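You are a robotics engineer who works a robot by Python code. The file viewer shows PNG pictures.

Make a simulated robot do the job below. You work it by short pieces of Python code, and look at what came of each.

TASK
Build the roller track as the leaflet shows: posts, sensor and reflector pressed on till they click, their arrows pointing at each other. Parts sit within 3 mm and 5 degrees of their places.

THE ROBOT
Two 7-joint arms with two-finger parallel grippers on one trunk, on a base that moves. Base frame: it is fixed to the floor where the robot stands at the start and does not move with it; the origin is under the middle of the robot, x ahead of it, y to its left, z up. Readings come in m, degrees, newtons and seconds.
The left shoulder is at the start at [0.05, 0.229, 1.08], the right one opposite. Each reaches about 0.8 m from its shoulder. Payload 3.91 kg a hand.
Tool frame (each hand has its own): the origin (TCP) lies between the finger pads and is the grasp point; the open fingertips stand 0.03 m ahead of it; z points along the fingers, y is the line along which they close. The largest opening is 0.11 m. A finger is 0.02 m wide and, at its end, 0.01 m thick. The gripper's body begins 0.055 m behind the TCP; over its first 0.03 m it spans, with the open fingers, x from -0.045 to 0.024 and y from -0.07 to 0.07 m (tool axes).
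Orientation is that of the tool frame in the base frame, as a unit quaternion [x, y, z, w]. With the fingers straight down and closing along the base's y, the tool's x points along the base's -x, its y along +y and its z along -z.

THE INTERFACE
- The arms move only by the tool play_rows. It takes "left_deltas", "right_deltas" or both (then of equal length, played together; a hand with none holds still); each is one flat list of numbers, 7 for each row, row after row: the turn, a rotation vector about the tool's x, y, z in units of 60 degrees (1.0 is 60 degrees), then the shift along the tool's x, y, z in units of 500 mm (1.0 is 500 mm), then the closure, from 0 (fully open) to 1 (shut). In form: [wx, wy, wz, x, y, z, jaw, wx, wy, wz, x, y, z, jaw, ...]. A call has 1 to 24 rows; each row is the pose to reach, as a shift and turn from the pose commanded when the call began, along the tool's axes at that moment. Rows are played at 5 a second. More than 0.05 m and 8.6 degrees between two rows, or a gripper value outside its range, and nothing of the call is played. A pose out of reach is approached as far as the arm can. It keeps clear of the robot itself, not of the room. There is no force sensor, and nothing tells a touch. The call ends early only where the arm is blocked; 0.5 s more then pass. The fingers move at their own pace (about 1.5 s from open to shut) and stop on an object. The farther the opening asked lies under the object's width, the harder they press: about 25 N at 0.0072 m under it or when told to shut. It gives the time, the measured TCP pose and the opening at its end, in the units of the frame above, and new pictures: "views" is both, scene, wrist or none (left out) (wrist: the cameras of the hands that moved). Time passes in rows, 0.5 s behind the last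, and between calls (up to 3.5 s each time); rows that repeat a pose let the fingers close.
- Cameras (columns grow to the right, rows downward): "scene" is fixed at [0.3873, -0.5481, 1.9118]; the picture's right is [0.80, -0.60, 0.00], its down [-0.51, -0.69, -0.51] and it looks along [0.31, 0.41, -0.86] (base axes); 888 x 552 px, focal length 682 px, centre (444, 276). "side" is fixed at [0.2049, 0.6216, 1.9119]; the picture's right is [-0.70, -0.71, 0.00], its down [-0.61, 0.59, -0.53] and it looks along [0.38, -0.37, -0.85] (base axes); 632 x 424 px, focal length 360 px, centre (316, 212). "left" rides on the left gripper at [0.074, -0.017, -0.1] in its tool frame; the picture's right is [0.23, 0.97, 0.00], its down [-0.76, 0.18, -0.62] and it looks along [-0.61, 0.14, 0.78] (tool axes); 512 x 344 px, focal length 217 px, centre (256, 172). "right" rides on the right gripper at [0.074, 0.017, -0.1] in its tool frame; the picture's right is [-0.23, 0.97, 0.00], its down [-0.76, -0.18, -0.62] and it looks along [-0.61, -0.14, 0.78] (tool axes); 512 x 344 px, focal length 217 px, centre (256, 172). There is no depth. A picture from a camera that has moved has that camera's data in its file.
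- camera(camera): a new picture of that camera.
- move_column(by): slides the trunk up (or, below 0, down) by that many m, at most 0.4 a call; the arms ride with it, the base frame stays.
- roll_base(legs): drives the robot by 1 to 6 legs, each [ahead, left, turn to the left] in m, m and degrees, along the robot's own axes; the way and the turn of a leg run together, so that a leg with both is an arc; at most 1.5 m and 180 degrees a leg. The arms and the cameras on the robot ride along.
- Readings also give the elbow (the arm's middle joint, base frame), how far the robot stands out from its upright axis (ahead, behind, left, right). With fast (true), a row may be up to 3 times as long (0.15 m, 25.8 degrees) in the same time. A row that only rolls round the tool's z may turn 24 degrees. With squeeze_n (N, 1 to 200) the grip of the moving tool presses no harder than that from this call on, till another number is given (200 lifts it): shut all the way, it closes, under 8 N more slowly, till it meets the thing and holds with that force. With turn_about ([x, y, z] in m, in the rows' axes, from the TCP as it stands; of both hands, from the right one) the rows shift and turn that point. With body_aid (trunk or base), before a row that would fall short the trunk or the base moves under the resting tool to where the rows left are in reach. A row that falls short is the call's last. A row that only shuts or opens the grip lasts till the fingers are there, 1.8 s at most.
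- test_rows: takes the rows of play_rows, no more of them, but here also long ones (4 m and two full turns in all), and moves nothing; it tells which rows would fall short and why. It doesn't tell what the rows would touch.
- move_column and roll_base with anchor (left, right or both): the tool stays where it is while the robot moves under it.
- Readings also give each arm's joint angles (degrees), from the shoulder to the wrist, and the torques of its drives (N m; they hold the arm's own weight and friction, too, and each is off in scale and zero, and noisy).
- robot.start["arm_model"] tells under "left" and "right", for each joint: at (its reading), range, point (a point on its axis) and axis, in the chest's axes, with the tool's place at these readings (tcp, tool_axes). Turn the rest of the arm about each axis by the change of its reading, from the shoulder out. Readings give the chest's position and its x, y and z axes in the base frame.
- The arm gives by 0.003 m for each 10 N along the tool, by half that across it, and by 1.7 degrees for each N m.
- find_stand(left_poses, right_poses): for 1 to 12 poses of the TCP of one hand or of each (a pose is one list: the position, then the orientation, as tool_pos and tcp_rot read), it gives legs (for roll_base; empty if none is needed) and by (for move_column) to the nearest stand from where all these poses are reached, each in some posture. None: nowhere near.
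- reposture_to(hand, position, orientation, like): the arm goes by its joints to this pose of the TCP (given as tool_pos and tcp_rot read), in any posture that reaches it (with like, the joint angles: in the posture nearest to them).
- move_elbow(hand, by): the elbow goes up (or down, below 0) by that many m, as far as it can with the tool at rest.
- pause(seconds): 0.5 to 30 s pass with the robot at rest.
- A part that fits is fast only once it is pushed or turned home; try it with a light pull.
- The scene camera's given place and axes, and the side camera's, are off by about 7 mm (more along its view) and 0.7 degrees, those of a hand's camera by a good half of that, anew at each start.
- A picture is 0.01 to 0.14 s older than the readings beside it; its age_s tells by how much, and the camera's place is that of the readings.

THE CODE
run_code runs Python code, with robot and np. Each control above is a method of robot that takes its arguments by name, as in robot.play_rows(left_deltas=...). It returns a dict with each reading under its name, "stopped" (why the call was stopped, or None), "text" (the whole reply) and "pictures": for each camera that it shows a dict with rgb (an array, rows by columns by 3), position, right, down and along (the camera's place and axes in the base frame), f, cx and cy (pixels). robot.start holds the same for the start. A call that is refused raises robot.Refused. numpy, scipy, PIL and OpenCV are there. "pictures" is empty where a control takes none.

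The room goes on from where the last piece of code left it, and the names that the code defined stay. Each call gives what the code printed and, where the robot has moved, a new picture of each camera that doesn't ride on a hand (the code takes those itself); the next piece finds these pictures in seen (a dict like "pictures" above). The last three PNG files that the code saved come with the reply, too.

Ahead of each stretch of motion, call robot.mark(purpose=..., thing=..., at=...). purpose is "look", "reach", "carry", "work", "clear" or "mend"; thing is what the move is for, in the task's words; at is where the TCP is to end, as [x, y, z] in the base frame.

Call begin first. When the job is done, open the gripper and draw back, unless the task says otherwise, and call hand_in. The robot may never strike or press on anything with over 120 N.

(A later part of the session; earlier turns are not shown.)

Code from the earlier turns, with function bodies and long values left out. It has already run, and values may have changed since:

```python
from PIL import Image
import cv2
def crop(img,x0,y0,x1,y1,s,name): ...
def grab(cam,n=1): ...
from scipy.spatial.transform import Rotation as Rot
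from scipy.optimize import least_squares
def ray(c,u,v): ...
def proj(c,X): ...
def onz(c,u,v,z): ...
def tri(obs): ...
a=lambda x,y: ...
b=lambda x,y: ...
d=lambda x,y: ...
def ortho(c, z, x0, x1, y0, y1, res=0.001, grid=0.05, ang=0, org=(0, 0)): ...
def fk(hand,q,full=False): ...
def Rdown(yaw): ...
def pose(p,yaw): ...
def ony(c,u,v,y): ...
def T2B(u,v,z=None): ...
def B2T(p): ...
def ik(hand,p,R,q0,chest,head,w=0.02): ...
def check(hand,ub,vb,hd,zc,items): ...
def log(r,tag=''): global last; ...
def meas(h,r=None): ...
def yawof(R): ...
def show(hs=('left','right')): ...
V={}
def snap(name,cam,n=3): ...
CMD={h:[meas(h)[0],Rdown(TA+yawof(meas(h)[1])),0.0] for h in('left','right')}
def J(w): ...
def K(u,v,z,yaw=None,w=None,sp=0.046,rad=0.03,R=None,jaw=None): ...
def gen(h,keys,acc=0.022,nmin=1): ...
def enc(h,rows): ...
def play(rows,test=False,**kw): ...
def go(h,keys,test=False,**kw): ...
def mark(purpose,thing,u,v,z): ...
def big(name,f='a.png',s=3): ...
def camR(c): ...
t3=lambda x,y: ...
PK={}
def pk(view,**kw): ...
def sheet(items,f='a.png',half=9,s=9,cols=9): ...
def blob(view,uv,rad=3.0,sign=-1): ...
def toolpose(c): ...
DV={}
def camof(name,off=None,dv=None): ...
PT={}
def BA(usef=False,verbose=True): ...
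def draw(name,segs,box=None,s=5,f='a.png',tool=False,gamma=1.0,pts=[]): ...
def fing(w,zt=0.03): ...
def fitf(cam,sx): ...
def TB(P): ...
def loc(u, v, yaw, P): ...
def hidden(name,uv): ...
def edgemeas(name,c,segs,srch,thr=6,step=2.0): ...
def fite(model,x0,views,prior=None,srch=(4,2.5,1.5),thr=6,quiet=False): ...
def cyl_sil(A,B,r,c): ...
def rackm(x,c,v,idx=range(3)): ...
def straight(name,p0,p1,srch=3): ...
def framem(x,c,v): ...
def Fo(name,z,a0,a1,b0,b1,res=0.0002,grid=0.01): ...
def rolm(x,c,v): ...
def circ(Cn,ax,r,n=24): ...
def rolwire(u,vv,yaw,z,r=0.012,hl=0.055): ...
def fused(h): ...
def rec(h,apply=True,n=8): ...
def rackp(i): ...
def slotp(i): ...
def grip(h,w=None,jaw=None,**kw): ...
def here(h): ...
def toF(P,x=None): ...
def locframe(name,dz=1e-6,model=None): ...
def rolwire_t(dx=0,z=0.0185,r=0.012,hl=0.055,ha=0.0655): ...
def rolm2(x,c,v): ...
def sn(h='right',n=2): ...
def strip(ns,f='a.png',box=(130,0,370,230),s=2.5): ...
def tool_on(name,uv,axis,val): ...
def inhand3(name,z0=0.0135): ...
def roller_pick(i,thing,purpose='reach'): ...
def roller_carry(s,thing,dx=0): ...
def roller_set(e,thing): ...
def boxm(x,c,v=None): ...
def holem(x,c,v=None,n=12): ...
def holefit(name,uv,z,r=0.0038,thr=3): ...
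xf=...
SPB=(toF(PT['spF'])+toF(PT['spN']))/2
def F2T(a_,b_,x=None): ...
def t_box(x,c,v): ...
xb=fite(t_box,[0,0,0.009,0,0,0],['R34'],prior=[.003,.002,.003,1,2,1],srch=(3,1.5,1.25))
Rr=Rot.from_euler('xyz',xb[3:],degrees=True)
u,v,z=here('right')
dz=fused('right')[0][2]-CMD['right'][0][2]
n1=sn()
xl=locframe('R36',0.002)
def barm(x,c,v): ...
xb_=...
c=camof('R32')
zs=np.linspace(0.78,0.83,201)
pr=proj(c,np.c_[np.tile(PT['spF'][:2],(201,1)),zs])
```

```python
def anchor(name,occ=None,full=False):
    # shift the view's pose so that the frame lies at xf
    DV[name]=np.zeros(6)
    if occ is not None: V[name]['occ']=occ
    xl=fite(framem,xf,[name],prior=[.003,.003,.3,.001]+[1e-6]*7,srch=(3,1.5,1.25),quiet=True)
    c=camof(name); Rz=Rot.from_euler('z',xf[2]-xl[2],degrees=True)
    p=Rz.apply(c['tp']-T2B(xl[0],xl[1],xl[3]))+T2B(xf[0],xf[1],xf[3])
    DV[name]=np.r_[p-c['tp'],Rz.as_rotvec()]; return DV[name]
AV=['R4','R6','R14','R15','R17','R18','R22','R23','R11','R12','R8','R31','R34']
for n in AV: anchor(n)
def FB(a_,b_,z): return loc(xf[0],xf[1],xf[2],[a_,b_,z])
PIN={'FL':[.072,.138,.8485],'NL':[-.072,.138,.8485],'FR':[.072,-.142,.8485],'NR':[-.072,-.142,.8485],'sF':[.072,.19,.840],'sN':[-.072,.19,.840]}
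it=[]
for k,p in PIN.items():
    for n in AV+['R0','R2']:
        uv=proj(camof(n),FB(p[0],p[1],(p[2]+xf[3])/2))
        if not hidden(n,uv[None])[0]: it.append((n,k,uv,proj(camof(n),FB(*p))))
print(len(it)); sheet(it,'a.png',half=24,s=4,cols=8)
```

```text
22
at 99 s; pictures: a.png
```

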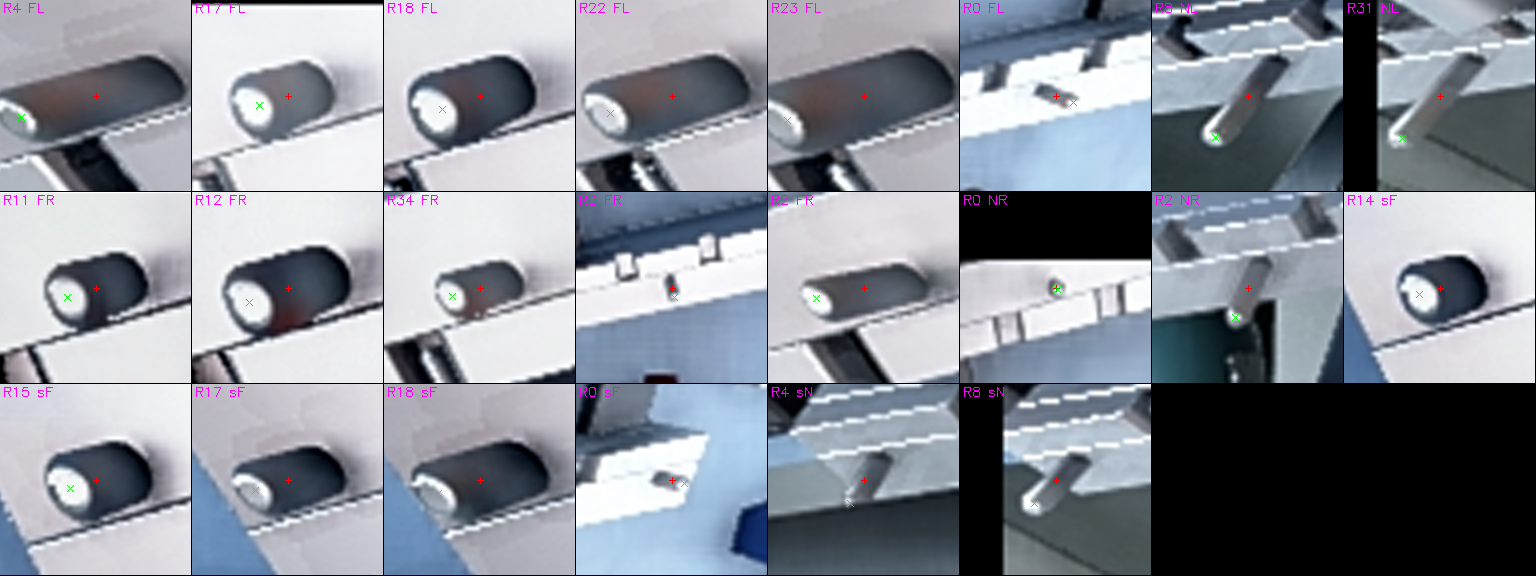

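```python
def arcs(Cn,r,a0,a1,n=6):
    t=np.linspace(a0,a1,n+1); Pn=np.array(Cn)+r*np.c_[np.cos(t),np.sin(t),0*t]; return list(np.stack([Pn[:-1],Pn[1:]],1))
def pinm(x,c,v,zb=None):
    a_,b_,zt,r,rt=x; zb=xf[3] if zb is None else zb
    A,B=FB(a_,b_,zb),FB(a_,b_,zt-0.001); w=c['position']-A; th=np.arctan2(w[1],w[0])
    return cyl_sil(A,B,r,c)+arcs(A,r,th-1.3,th+1.3)+arcs(FB(a_,b_,zt),rt,th-1.3,th+1.3)
for k in['FL','FR','sF']:
    vs=[n for n,k2,_,_ in it if k2==k and n not in('R0',)]
    x=fite(pinm,[*PIN[k],.003,.002],vs,prior=[.002,.002,.003,.001,.001],srch=(2.5,1.5,1.25),quiet=True); print(k,x); PIN[k]=list(x[:3])
def barfit(A,B,hl,hw,views,z=None):
    p1,p2=B2T(A),B2T(B); cr=(p1+p2)/2; yr=np.degrees(np.arctan2(p2[1]-p1[1],p2[0]-p1[0]))
    x=fite(boxm,[cr[0],cr[1],yr,z or cr[2],hl,hw],views,prior=[.003,.003,2,.002,.005,.003],srch=(2.5,1.5)); print('holes',cr,yr,np.linalg.norm(p2-p1),'\n edges',x); return x
xA=barfit(PT['bB'],PT['bA'],.168,.013,['S0','R0','R1','R33'])
xY=barfit(PT['yB'],PT['yA'],.163,.009,['S0','R0','R1','R33'])
xB=barfit(onz(camof('S0'),*PK[('S0','fB')],0.787),onz(camof('S0'),*PK[('S0','fA')],0.787),.168,.013,['S0','R0','R1'],0.789)
draw('R33',list(boxm(xA,None))+list(boxm(xY,None)),(280,0,512,150),6,'a.png',gamma=0.55)
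draw('R1',list(boxm(xA,None))+list(boxm(xY,None))+list(boxm(xB,None)),(320,0,512,220),6,'b.png',gamma=0.55);
```

```text
FL [0.0719 0.1383 0.8484 0.0029 0.0015]
FR [ 0.0718 -0.1422  0.8487  0.003   0.0017]
sF [0.0719 0.1895 0.8407 0.0029 0.0017]
{'S0': (85, 0.1), 'R0': (44, 0.11), 'R1': (44, 0.22), 'R33': (42, 0.09)}
holes [ 0.827  -0.4526  0.8019] 94.07251594990731 0.2799500709971317 
 edges [ 0.8266 -0.4527 93.9618  0.802   0.1718  0.0128]
{'S0': (84, 0.11), 'R0': (49, 0.09), 'R1': (68, 0.09), 'R33': (22, 0.16)}
holes [ 0.8867 -0.4515  0.8093] 92.09371799265452 0.2799432776070077 
 edges [ 0.8865 -0.4515 92.0087  0.8095  0.162   0.0081]
{'S0': (90, 0.09), 'R0': (67, 0.11), 'R1': (45, 0.21)}
holes [ 1.0517 -0.5162  0.787 ] 88.5555449290708 0.2804983506318943 
 edges [ 1.0498 -0.5163 88.6599  0.7878  0.1715  0.0143]
at 99 s; pictures: a.png, b.png
```

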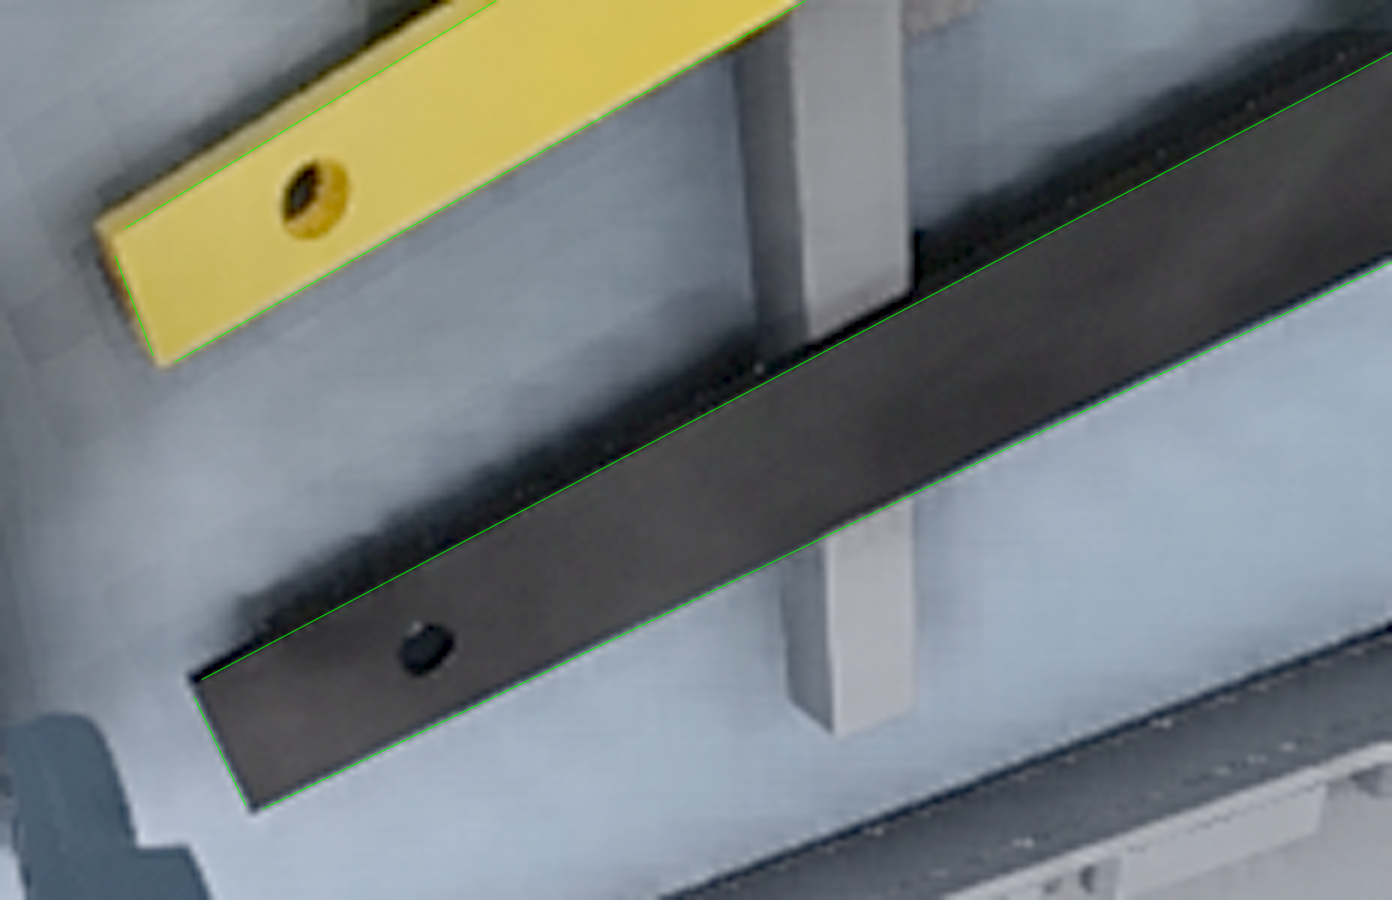

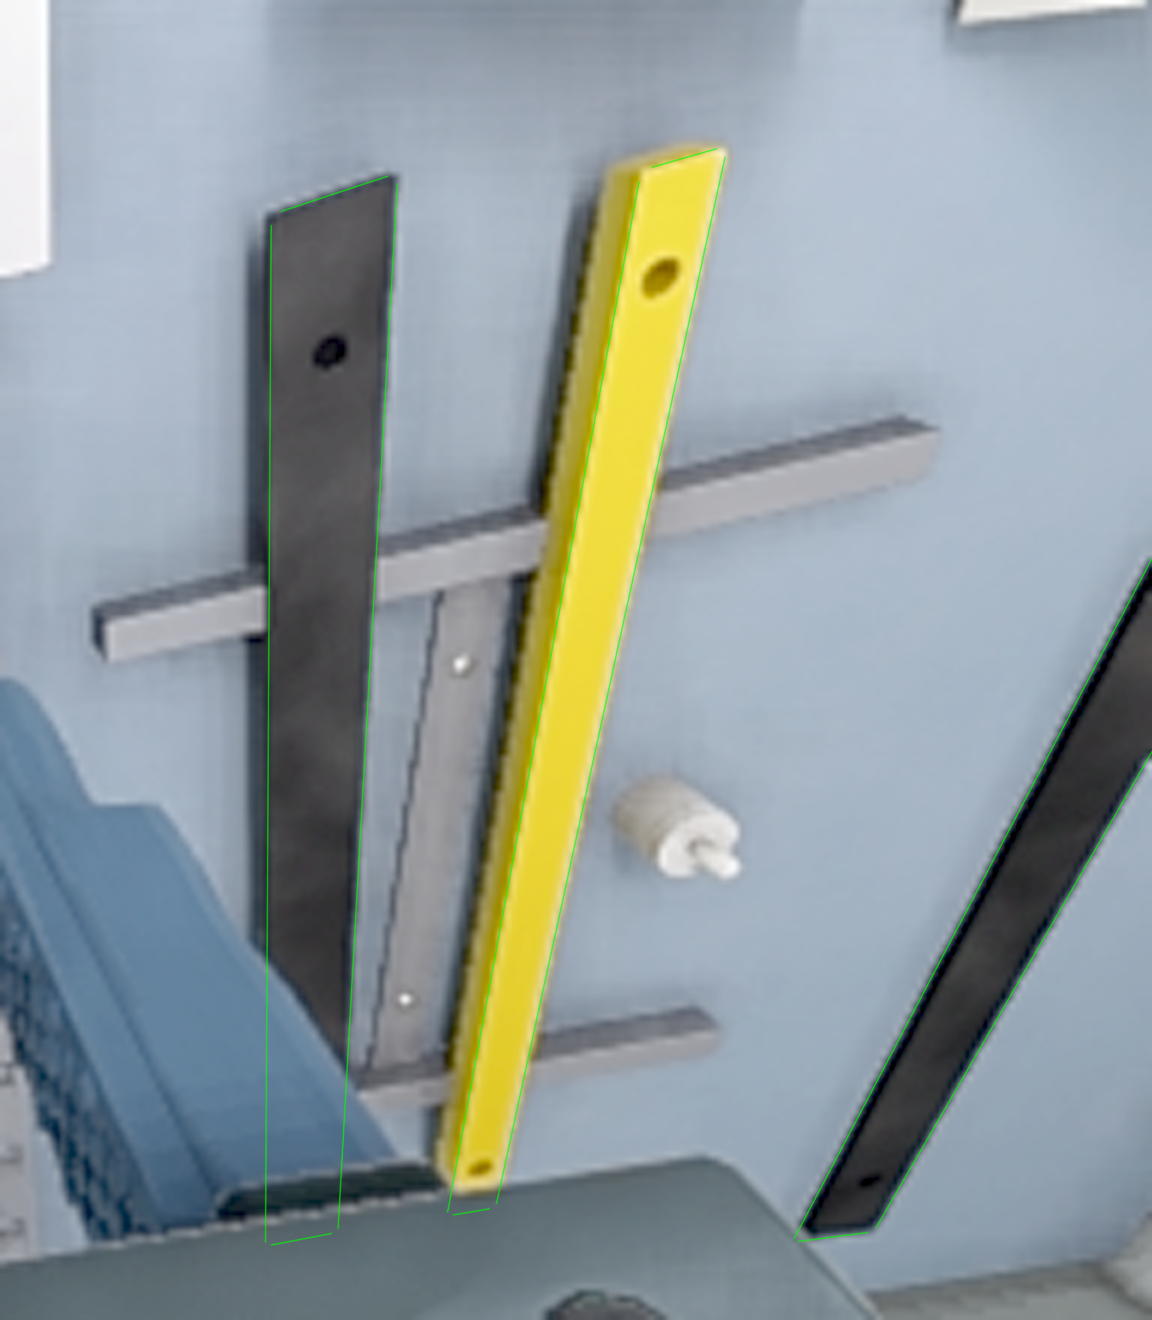

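```python
u0,v0,z0=here('right')
mark('clear','end stop',u0,v0,0.90)
grip('right',w=0.026)
GO=-0.020
gA=B2T(loc(0.8268,-0.4527,4.0,[0,GO,0]))
mark('reach','black strip',gA[0],gA[1],0.82)
go('right',[K(u0,v0,0.915,sp=0.035,rad=0.03),K(gA[0],gA[1],0.895,-86.0,w=0.042,rad=0.02),K(gA[0],gA[1],0.865,sp=0.025)])
rec('right'); n=sn(); print(n); show(['right'])
draw(n,list(boxm(xA,None))+list(boxm(xY,None)),s=3,gamma=0.7); snap('S3','scene');
```

```text
r 1 rows t=100.0 T [ 0.6634 -0.2614  0.8616] yaw -180.71 err mm [-0.6  1.4 -0.2] deg [0.15 0.09 0.07] w 0.0263
r 15 rows t=103.5 T [ 0.8277 -0.4717  0.8672] yaw -85.91 err mm [-0.5  1.   2.2] deg [0.01 0.16 0.09] w 0.0417
 fused err mm [-0.6  0.2  1.7] deg [0.05 0.11 0.05] corr [-0.2 -0.1  0.1] [-0.01  0.02  0.  ]
R37
right T [ 0.8277 -0.4717  0.8672] yaw -85.91 tilt [-0.16  0.01] w 0.0417 q [95.0, 52.3, -104.5, 64.9, -82.6, 81.9, -82.5] elb [ 0.53 -0.51  1.1 ]
t 103.5 stopped None
at 103 s; pictures: scene, side, a.png
```

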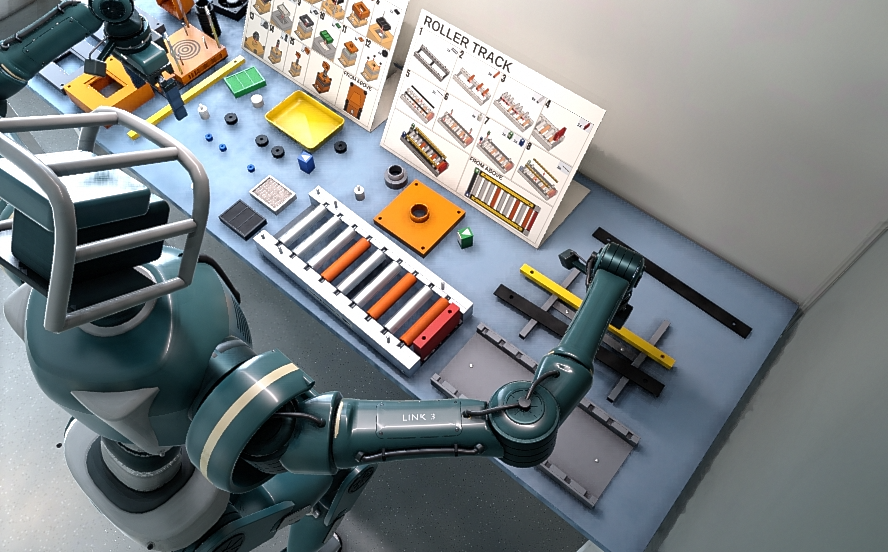

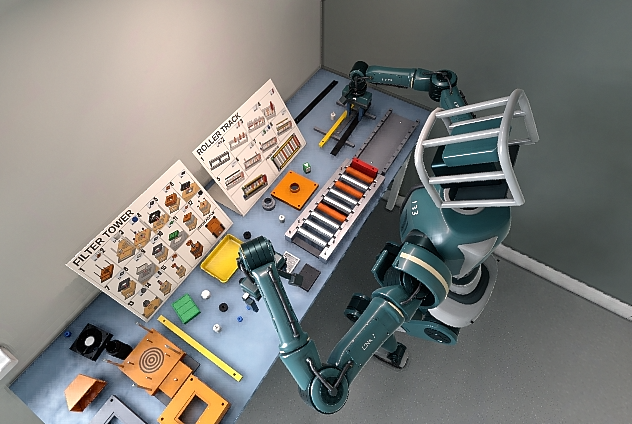

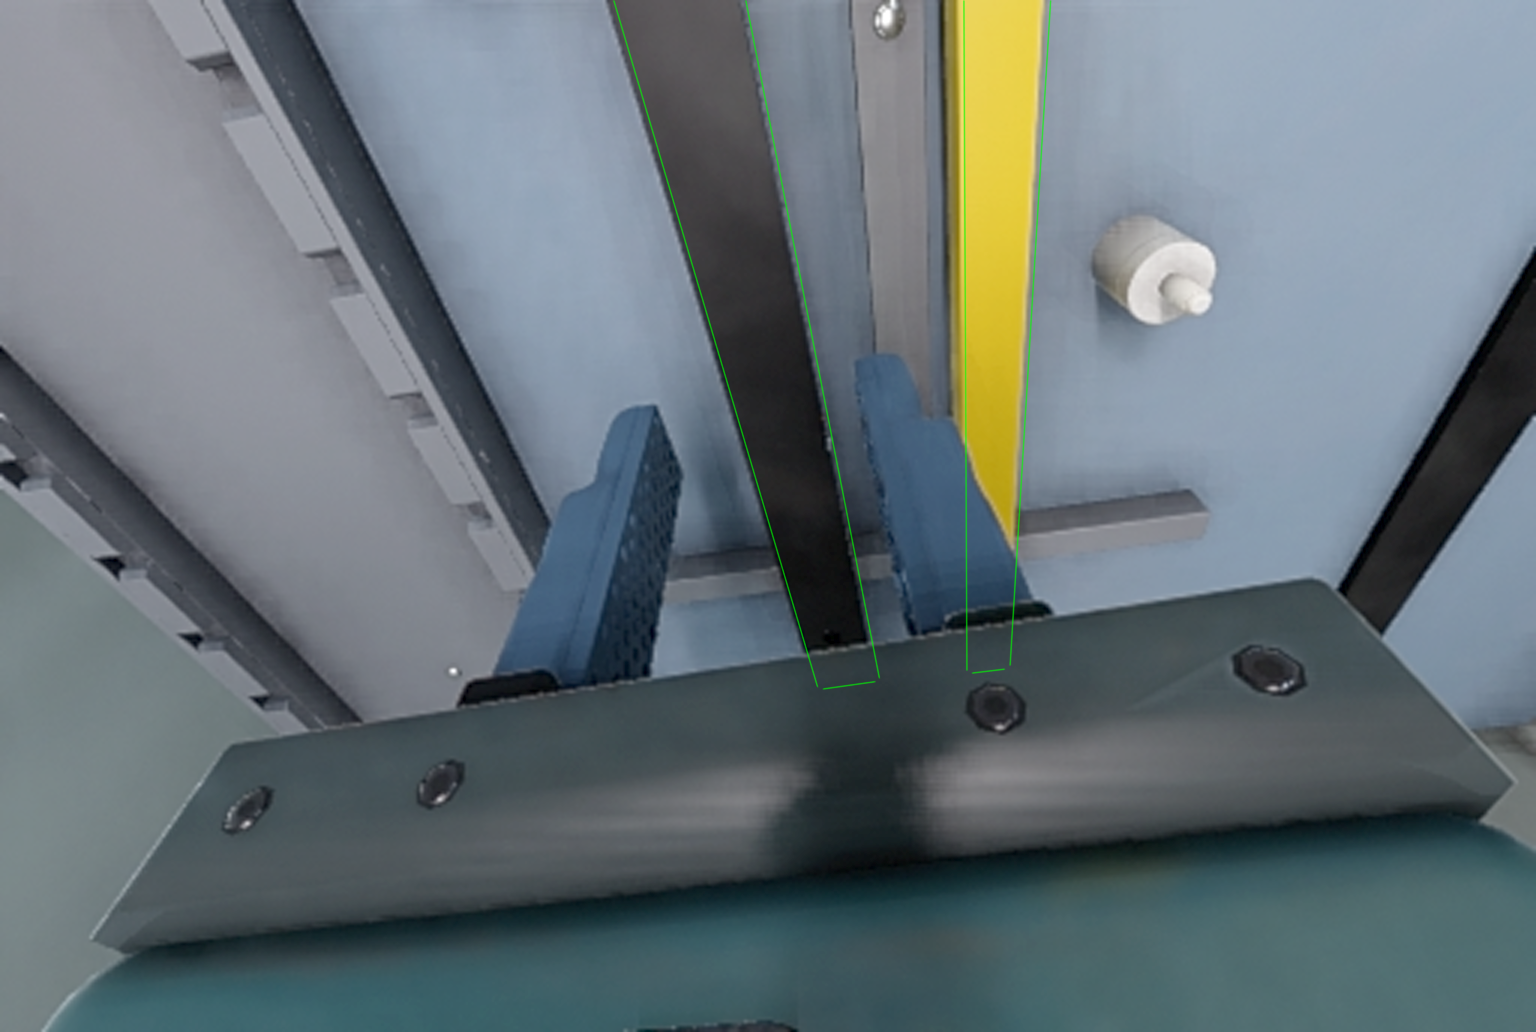

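```python
go('right',[K(gA[0]-0.0004,gA[1],0.8195,sp=0.016)])
n1=sn(); grip('right',jaw=1.0); n2=sn(); print(n1,n2)
strip([n1,n2],box=(150,0,512,240),s=2.2)
PK[('R37','pR')]=np.array(t3(1198,301)); PK[('R1','pR')]=np.array([320+727/6,866/6]); PK[('S0','pR')]=np.array(b(826,400))
X=tri([(camof(v),*PK[(v,'pR')]) for v in('R37','R1')])[0]; print(B2T(X))
sheet([(v,'pR',proj(camof(v),X),None) for v in('R37','R1','S0','R0',n1,n2)]+[(v,'stA',proj(camof(v),PT['stA']),None) for v in('R37','R1','S0',n1,n2)]+[('R37','bB',proj(camof('R37'),PT['bB']),None)],'b.png',half=12,s=10,cols=6)
```

```text
r 4 rows t=104.7 T [ 0.8283 -0.4713  0.8205] yaw -85.91 err mm [0.5 1.3 1. ] deg [0.09 0.06 0.08] w 0.0417
r 1 rows t=105.5 T [ 0.8282 -0.4714  0.8207] yaw -85.91 err mm [0.4 1.3 1.2] deg [0.09 0.06 0.08] w 0.0252
R38 R39
[ 0.9302 -0.4694  0.8192]
at 106 s; pictures: scene, side, a.png, b.png
```

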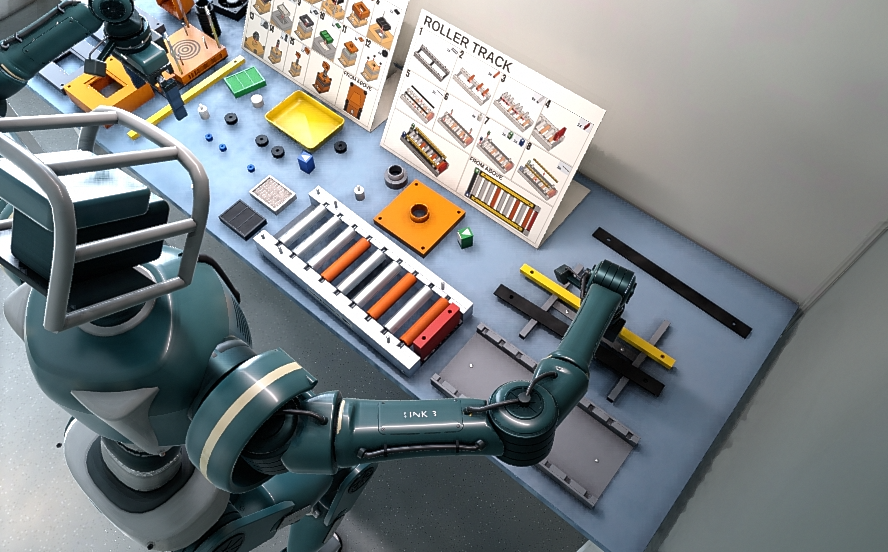

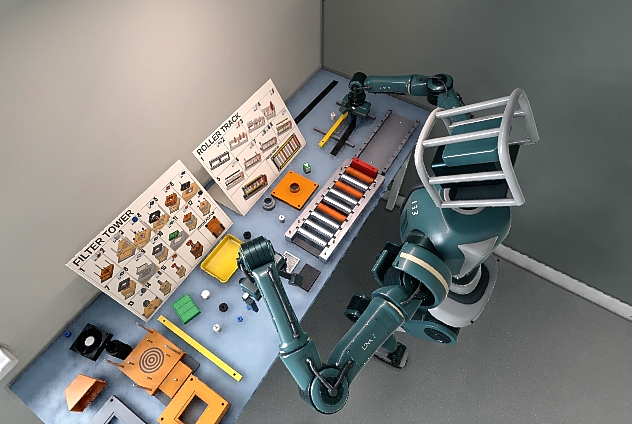

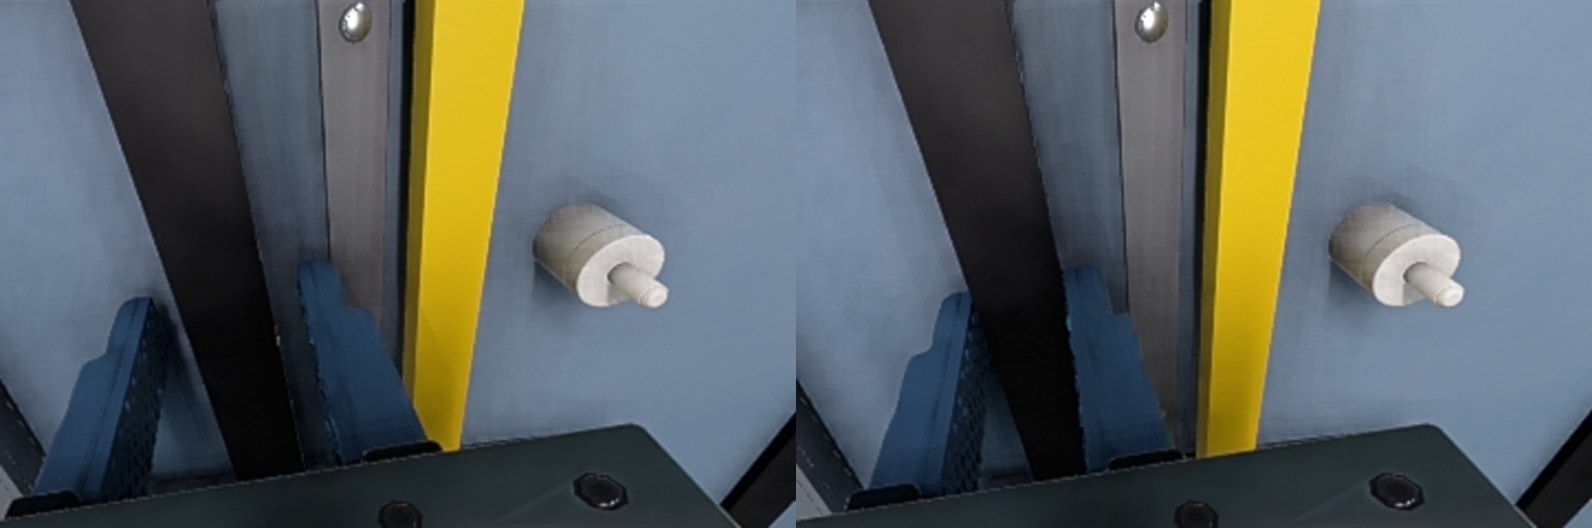

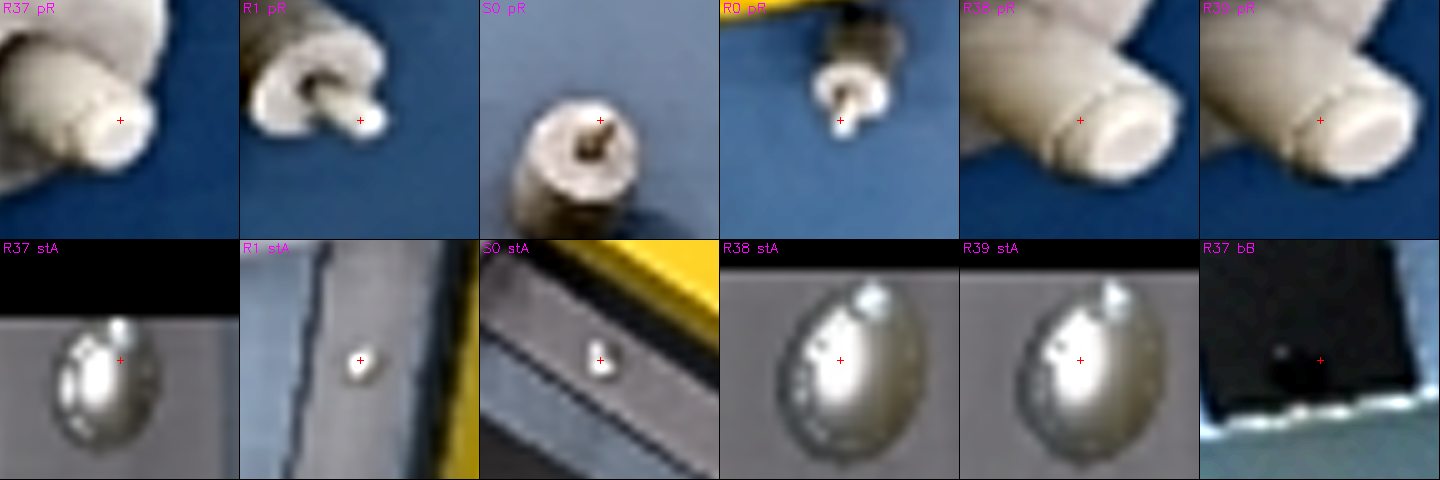

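```python
for v,o in{'R37':(.3,1.2),'R1':(.8,.2),'S0':(.6,.2),'R0':(.3,.7),'R38':(5.7,2.0),'R39':(5.8,1.7)}.items(): PK[(v,'pR')]=proj(camof(v),X)+o
for v,o in{'R37':(-1.4,2.3),'R1':(.3,.4),'S0':(.3,0),'R38':(1.3,1.2),'R39':(1.3,1.2)}.items(): PK[(v,'stA')]=proj(camof(v),PT['stA'])+o
PK[('R37','bB')]=proj(camof('R37'),PT['bB'])+[-2,1.3]
BA(verbose=False)
for k in['bA','bB','pR','stA','yA','yB']: print(k,B2T(PT[k]))
for n in['R37','R38','R39']:
    c=camof(n); print(n,[c['tR'].T@(PT[k]-c['tp']) for k in('bA','bB')])
xf=fite(framem,xf,['R0','R1','R2','R3','R32','S0'],prior=[.005,.005,1,.003,.002,.002,.002,.003,.0003,.001,.002],srch=(2,1.25,1.0)); print(xf)
def t_strip(x,c,v,hw=0.013,x0=-0.07,x1=0.07):
    dy,yaw,dz,pitch=x[:4]; hw=x[4] if len(x)>4 else hw; o=[]
    for s in(-1,1):
        for xa,xb_ in[(x0,-0.014),(0.014,x1)]: o.append([[xx,dy+s*hw+xx*np.radians(yaw),dz+xx*np.radians(pitch)] for xx in(xa,xb_)])
    return c['tp']+np.array(o)@c['tR'].T
for n in['R38','R39']: print(fite(t_strip,[0,0,.018,0,.013],[n],prior=[.002,1,.0003,.1,.001],srch=(4,2,1.5)))
```

```text
scene [ 3.6  4.7 -1.2] [-0.09 -0.31  0.09] sd [3.1 2.4 3.5] [0.12 0.16 0.09]
side [3.1 1.1 0.1] [ 0.13 -0.18  0.46] sd [5.7 4.1 5. ] [0.19 0.3  0.11]
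left [ 4.1 -4.4  0.6] [ 0.33 -0.08  0.03] sd [1.5 1.4 2.7] [0.13 0.2  0.11]
right [-1.7  0.4 -0.8] [-0.16 -0.39 -0.01] sd [0.4 0.4 2.7] [0.08 0.09 0.09]
D0 rms 0.14 [] 
L0 rms 0.26 [('w1', [0.2, 0.7]), ('cFOL', [-0.7, -0.4])] [-0.1 -0.1 -0. ]
L1 rms 0.15 [] [0.1 0.1 0. ]
R0 rms 0.19 [] [ 0.1  0.1 -0.1]
R1 rms 0.16 [] [-0.   0.1 -0. ]
R2 rms 0.11 [] [-0.2 -0.  -0.1]
R3 rms 0.11 [] [-0.   0.   0.3]
R32 rms 0.10 [] [ 0.  -0.3  0.2]
R33 rms 0.04 [] [0.2 0.2 0.1]
R37 rms 0.14 [] [0.9 0.5 0.4]
R38 rms 0.08 [] [-0.3 -0.2 -0.5]
R39 rms 0.09 [] [-0.4 -0.2 -0.4]
S0 rms 0.18 [('pR', [-0.1, -0.8])] 
bA [ 0.8172 -0.3131  0.8036]
bB [ 0.8358 -0.5915  0.8045]
pR [ 0.931  -0.4692  0.822 ]
stA [ 0.8669 -0.4076  0.7891]
yA [ 0.8816 -0.3117  0.8109]
yB [ 0.8916 -0.5908  0.8109]
R37 [array([ 0.1594, -0.0001,  0.0637]), array([-0.1196, -0.0012,  0.0625])]
R38 [array([0.159 , 0.0004, 0.0168]), array([-0.12  , -0.0008,  0.0156])]
R39 [array([0.1591, 0.0005, 0.017 ]), array([-0.12  , -0.0006,  0.0158])]
{'R0': (230, 0.11), 'R1': (74, 0.23), 'R2': (199, 0.25), 'R3': (128, 0.12), 'R32': (161, 0.13), 'S0': (317, 0.15)}
[ 0.6667 -0.0711 -0.8155  0.8281  0.2039  0.0579  0.086  -0.0023  0.04    0.0051  0.0679]
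{'R38': (119, 0.08)}
[-0.0004  0.4208  0.018  -1.3064  0.013 ]
{'R39': (94, 0.08)}
[ 0.      0.0644  0.018  -0.0131  0.0131]
at 106 s; pictures: none, as the robot has not moved
```

```python
def fite(model,x0,views,prior=None,srch=(4,2.5,1.5),thr=6,quiet=False):
    x=np.array(x0,float); C={v:camof(v) for v in views}; x00=x.copy()
    prior=np.full(len(x),1.0) if prior is None else np.array(prior,float); fr=prior>2e-5
    for sr in srch:
        Ms={}
        for v in views:
            m=edgemeas(v,C[v],model(x,C[v],v),sr,thr)
            if m: Ms[v]=[np.array(z) for z in zip(*m)]
        def f(y,split=False):
            xx=x00.copy(); xx[fr]=y; r={}
            for v,(I,T_,Q,N) in Ms.items():
                sg=np.array(model(xx,C[v],v)); X=sg[I,0]+T_[:,None]*(sg[I,1]-sg[I,0])
                r[v]=((proj(C[v],X)-Q)*N).sum(1)
            if split: return r
            e=np.concatenate(list(r.values()))/0.5
            return np.r_[np.sign(e)*np.sqrt(np.log1p(e*e)),(y-x00[fr])/prior[fr]]
        x[fr]=least_squares(f,x[fr],x_scale=prior[fr]).x
    if not quiet: print({v:(len(r),round(float(np.median(np.abs(r))),2)) for v,r in f(x[fr],True).items()})
    return x
PINZ=0.0213; PINB=-0.002
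u0,v0,_=here('right'); u,v=F2T(-0.072,PINB-0.0195); YS=-90+xf[2]
mark('carry','black strip',u,v,0.856)
go('right',[K(u0,v0,0.91,sp=0.025,rad=0.04),K(u,v,0.91,YS,sp=0.04,rad=0.02),K(u,v,0.876,sp=0.015)])
rec('right'); n=sn(); print(n); big(n); snap('S4','scene'); snap('D4','side'); show(['right'])
```

```text
r 17 rows t=109.3 T [ 0.5931 -0.0929  0.8746] yaw -90.66 err mm [-1.3 -1.4 -1.4] deg [-0.18 -0.14  0.16] w 0.0252
 fused err mm [-1.  -1.3 -0.8] deg [-0.14 -0.16  0.13] corr [-0.1 -0.4 -0.2] [-0.01 -0.01  0.03]
R40
right T [ 0.5931 -0.0929  0.8746] yaw -90.66 tilt [ 0.14 -0.18] w 0.0252 q [101.1, 23.0, -103.7, 123.6, -86.7, 76.8, 9.5] elb [ 0.62 -0.38  1.14]
t 109.3 stopped None
at 109 s; pictures: scene, side, a.png
```

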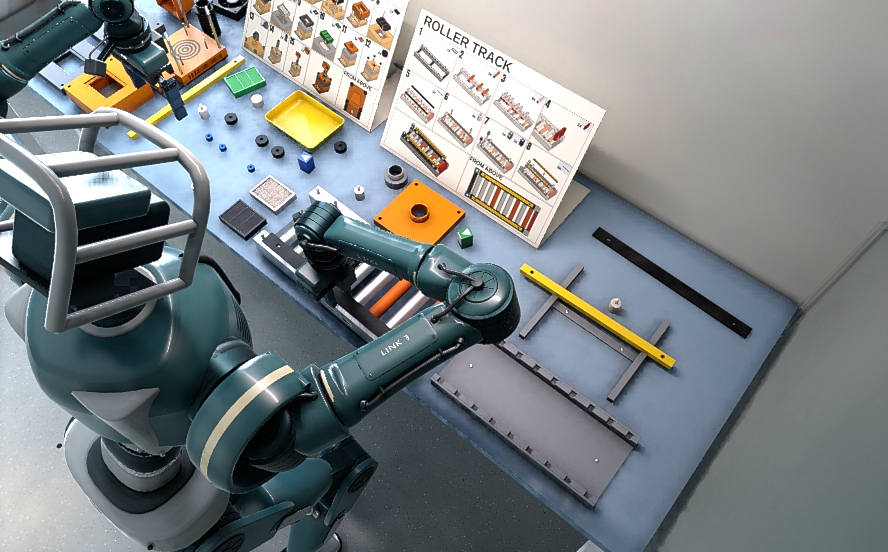

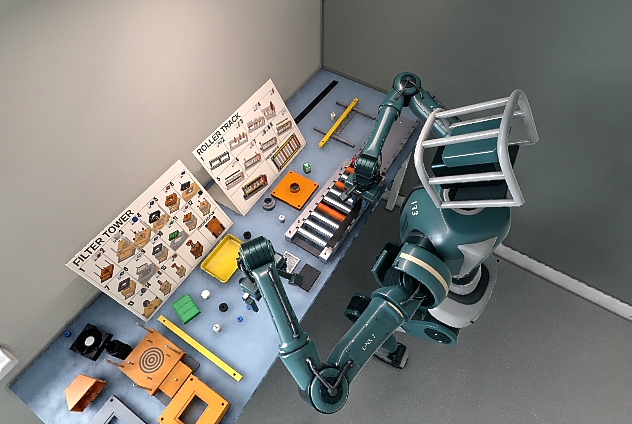

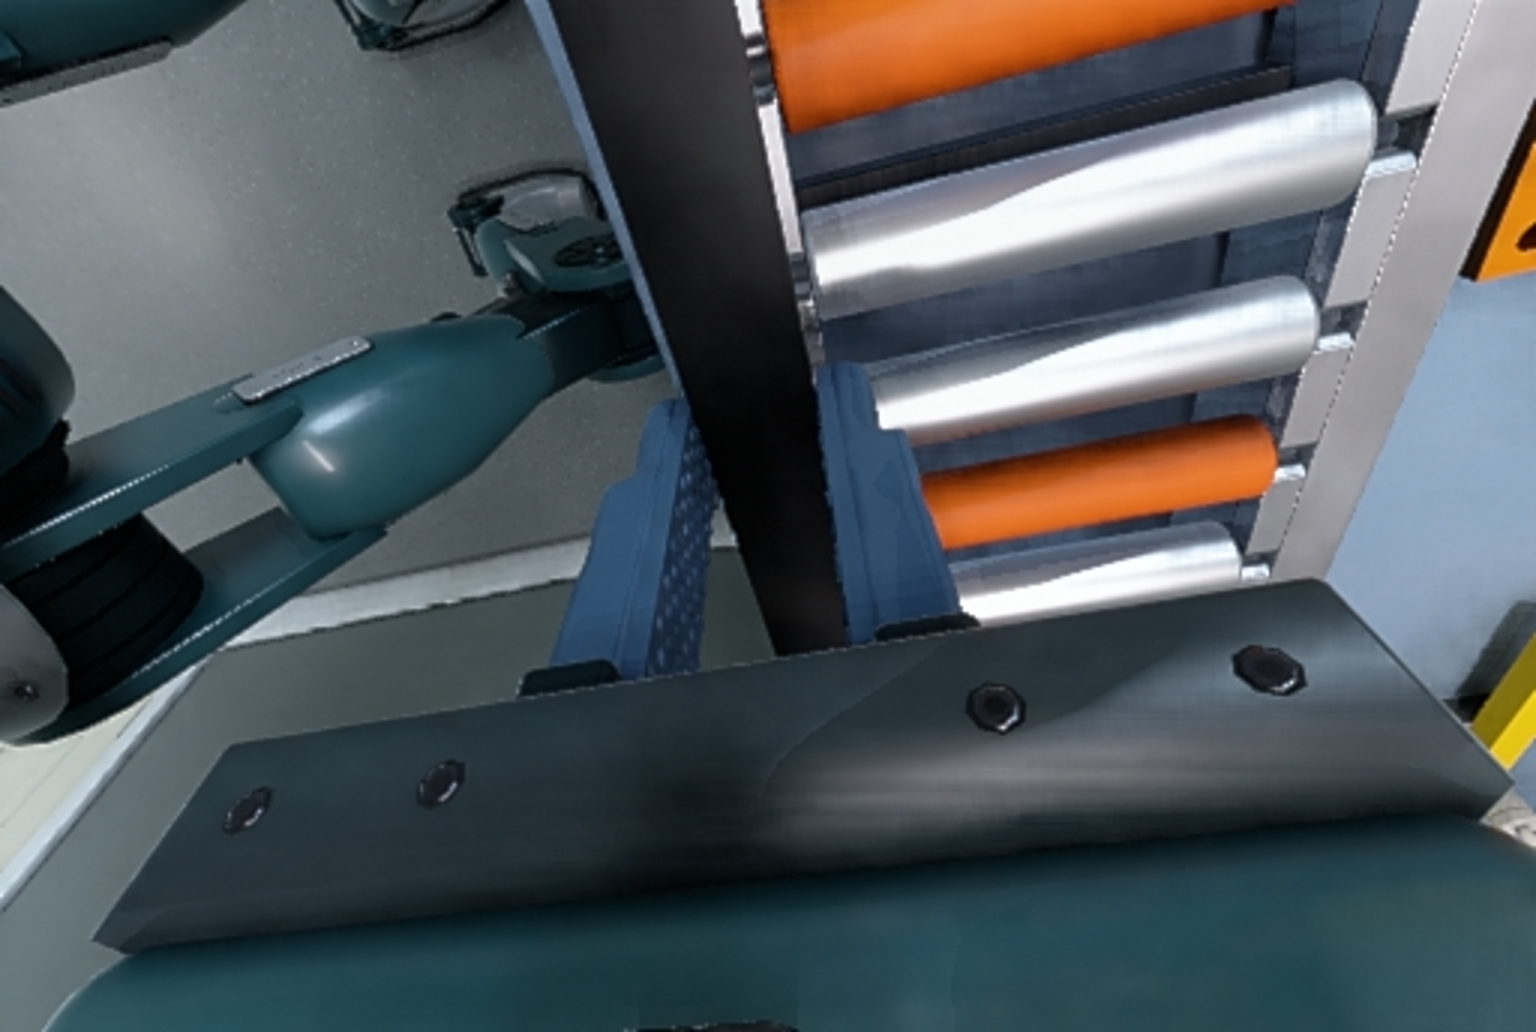

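```python
def stripocc(name,xs,hw=0.0135):
    c=camof(name); P_=np.array([[xx,xs[0]+s*hw+xx*np.radians(xs[1]),xs[2]+dz] for xx in(-.09,.09) for s in(-1,1) for dz in(0,.004)])
    return cv2.convexHull(np.float32(proj(c,c['tp']+P_@c['tR'].T)))[:,0].tolist()
def strip_err(n,cx,a_,dz0=0.018,hw=0.013,th=0.004,pinz=None,model=None):
    V[n]['occ']=[]; xs=fite(t_strip,[0,0,dz0,0,hw],[n],prior=[.002,1,.001,1e-6,1e-6],srch=(4,2,1.5)); 
    V[n]['occ']=[stripocc(n,xs,hw+.001)]; xl=fite(model or framem,xf,[n],prior=[.003,.003,.3,.001]+[1e-6]*7,srch=(3,1.5,1.25)); c=camof(n)
    print('strip in hand',xs,'frame',(xl-xf)[:4]); E=[]
    for s in(1,-1):
        xx=cx+s*0.14; X=c['tp']+c['tR']@[xx,xs[0]+xx*np.radians(xs[1]),xs[2]+th]
        sg=np.sign(toF(X,xl)[1]); e=toF(X,xl)-[a_,PINB+sg*0.14,xl[3]+(pinz or PINZ)]; E.append((sg,e)); print('left' if sg>0 else 'right','hole-pin mm',(e*1000).round(1))
    E=dict(E); e=(E[1]+E[-1])/2; dyaw=-np.degrees((E[1][0]-E[-1][0])/0.28); print('mean',(e*1000).round(1),'yaw err',round(dyaw,2))
    return xs,xl,e,dyaw
xs,xl,e,dyaw=strip_err('R40',0.0195,-0.072)
c=camof('R40'); 
def stripwire(c,xs,cx,hl=0.1715,hw=0.013):
    Q=lambda x,y:c['tp']+c['tR']@[x,xs[0]+y+x*np.radians(xs[1]),xs[2]]
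    return [[Q(cx-hl,-hw),Q(cx+hl,-hw),Q(cx+hl,hw),Q(cx-hl,hw),Q(cx-hl,-hw)]]+[circ(Q(cx+s*.14,0),[0,0,1],.0039) for s in(1,-1)]
draw('R40',list(framem(xl,None,None))+list(t_strip(xs,c,None)),(170,0,512,230),4.5,'a.png')
snap('L2','left')
Image.fromarray(np.hstack([draw('S4',stripwire(c,xs,0.0195)+list(framem(xf,None,None)),(245,220,305,290),12,None,gamma=.7),draw('L2',stripwire(c,xs,0.0195),(0,0,60,70),12,None,gamma=.7)])).save('b.png')
```

```text
{'R40': (99, 0.06)}
{'R40': (123, 0.14)}
strip in hand [0.     0.0373 0.0179 0.     0.013 ] frame [ 0.0007  0.001  -0.0284 -0.0002]
left hole-pin mm [-1.9 -2.4  3.6]
right hole-pin mm [-1.3 -2.4  4.3]
mean [-1.6 -2.4  4. ] yaw err 0.13
at 109 s; pictures: a.png, b.png
```

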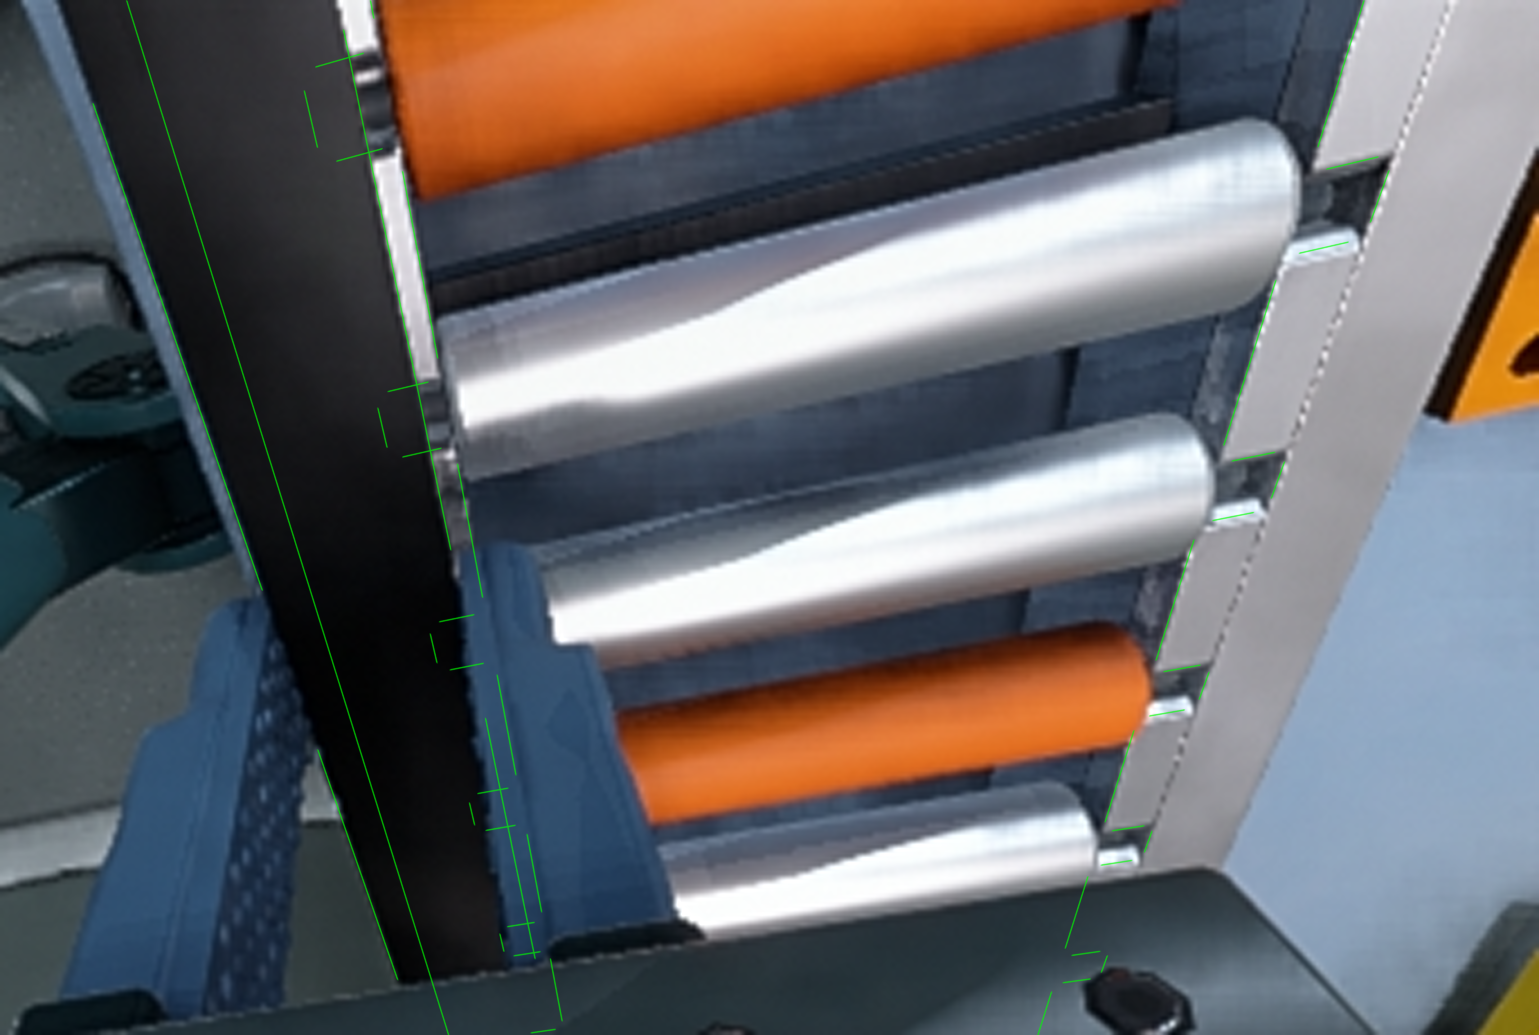

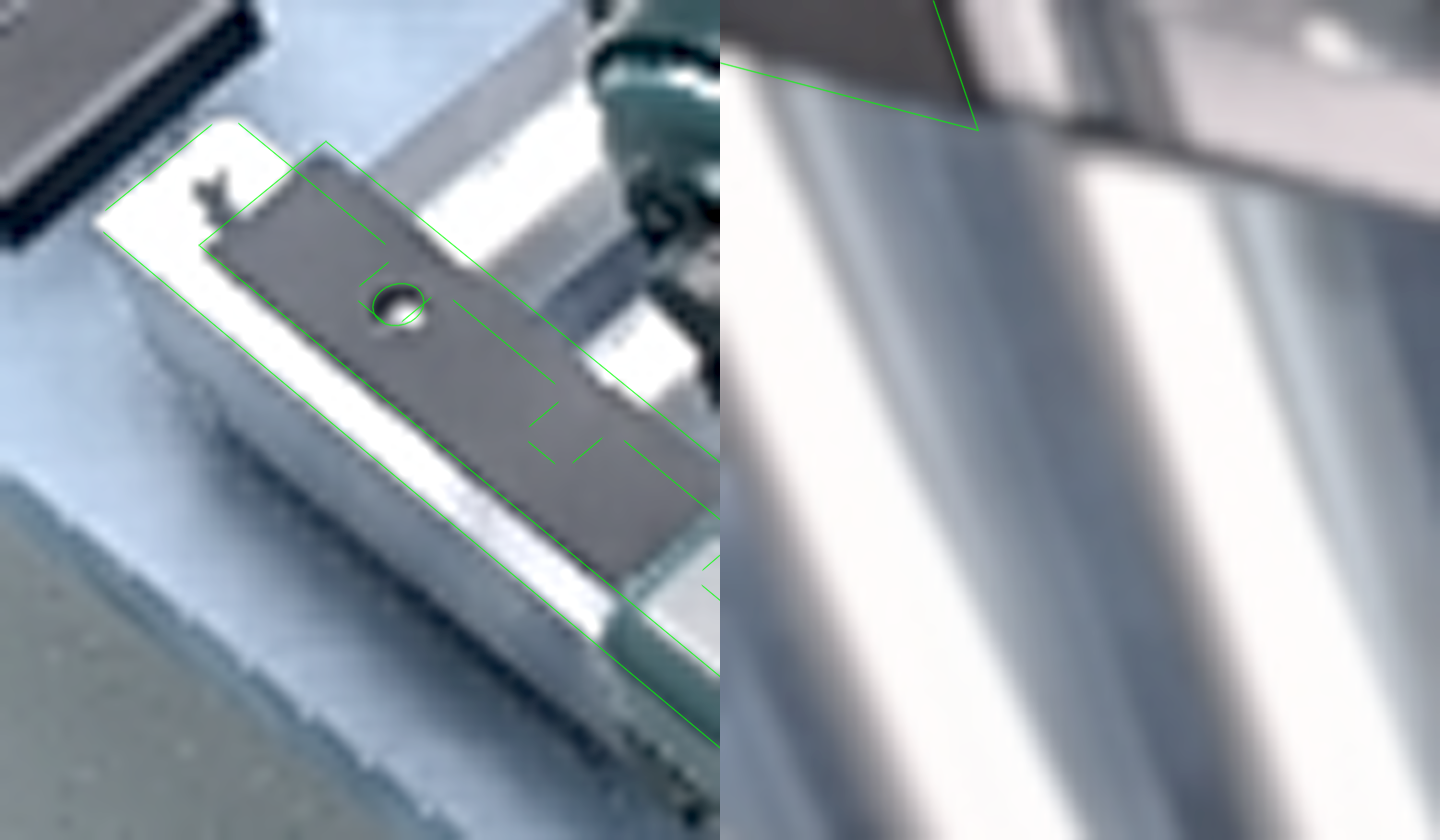

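```python
def nudge(h,da,db,dz,dyaw=0,sp=0.006):
    u,v,z=here(h); dd=F2T(da,db)-F2T(0,0)
    return K(u+dd[0],v+dd[1],z+dz,R=Rot.from_euler('z',dyaw,degrees=True)*CMD[h][1],sp=sp,rad=0.001)
go('right',[nudge('right',0.0014,0.0021,-0.0022,-0.12)])
n=sn(); xs,xl,e,dyaw=strip_err(n,0.0195,-0.072)
```

```text
r 1 rows t=109.8 T [ 0.5954 -0.0891  0.8743] yaw -90.57 err mm [-0.2  0.7  0.7] deg [-0.24 -0.04  0.33] w 0.0252
{'R41': (94, 0.08)}
{'R41': (120, 0.16)}
strip in hand [-0.      0.141   0.0178  0.      0.013 ] frame [ 0.0004  0.0013 -0.0203  0.0002]
left hole-pin mm [0.1 0.5 2.2]
right hole-pin mm [0.4 0.5 3.3]
mean [0.3 0.5 2.7] yaw err 0.05
at 110 s; pictures: scene, side
```

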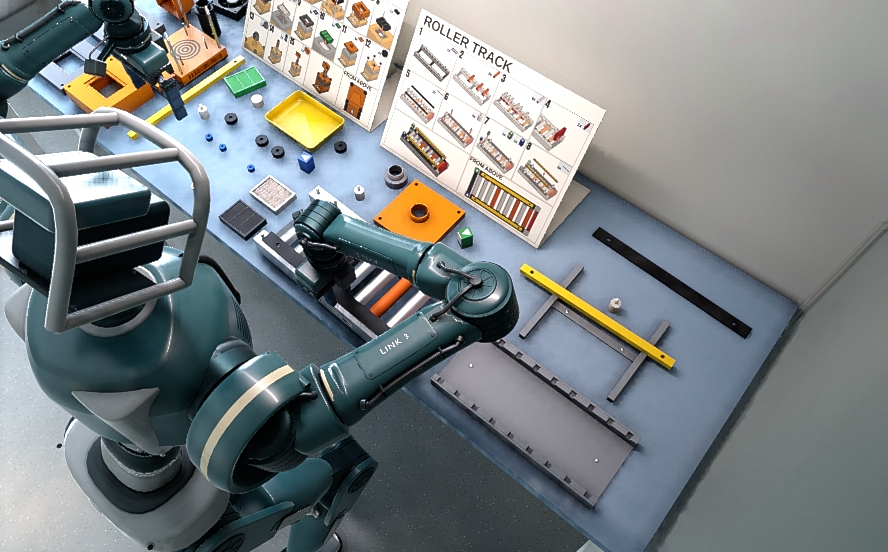

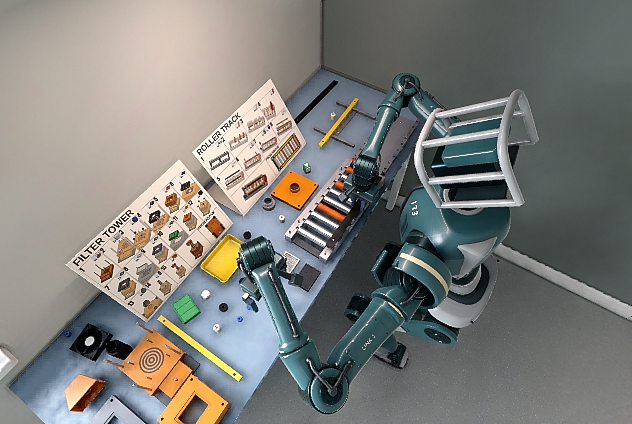

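```python
go('right',[nudge('right',-0.0001,-0.0003,-0.009,0,0.005)])
n=sn(); xs,xl,e,dyaw=strip_err(n,0.0195,-0.072); snap('S5','scene'); snap('D5','side'); c=camof(n)
Image.fromarray(np.hstack([draw('S5',[],(245,220,305,290),10,None,gamma=.7),draw('D5',[],(340,160,400,230),10,None,gamma=.7)])).save('b.png')
```

```text
r 2 rows t=110.6 T [ 0.596  -0.0904  0.8652] yaw -90.91 err mm [ 0.5 -0.3  0.6] deg [ 0.08 -0.08 -0.01] w 0.0252
{'R42': (95, 0.05)}
{'R42': (101, 0.15)}
strip in hand [-0.     -0.0241  0.0181  0.      0.013 ] frame [ 0.      0.0007 -0.0924 -0.0001]
left hole-pin mm [ 0.7  0.1 -6.4]
right hole-pin mm [ 0.7  0.1 -6.5]
mean [ 0.7  0.1 -6.5] yaw err 0.01
at 111 s; pictures: scene, side, b.png
```

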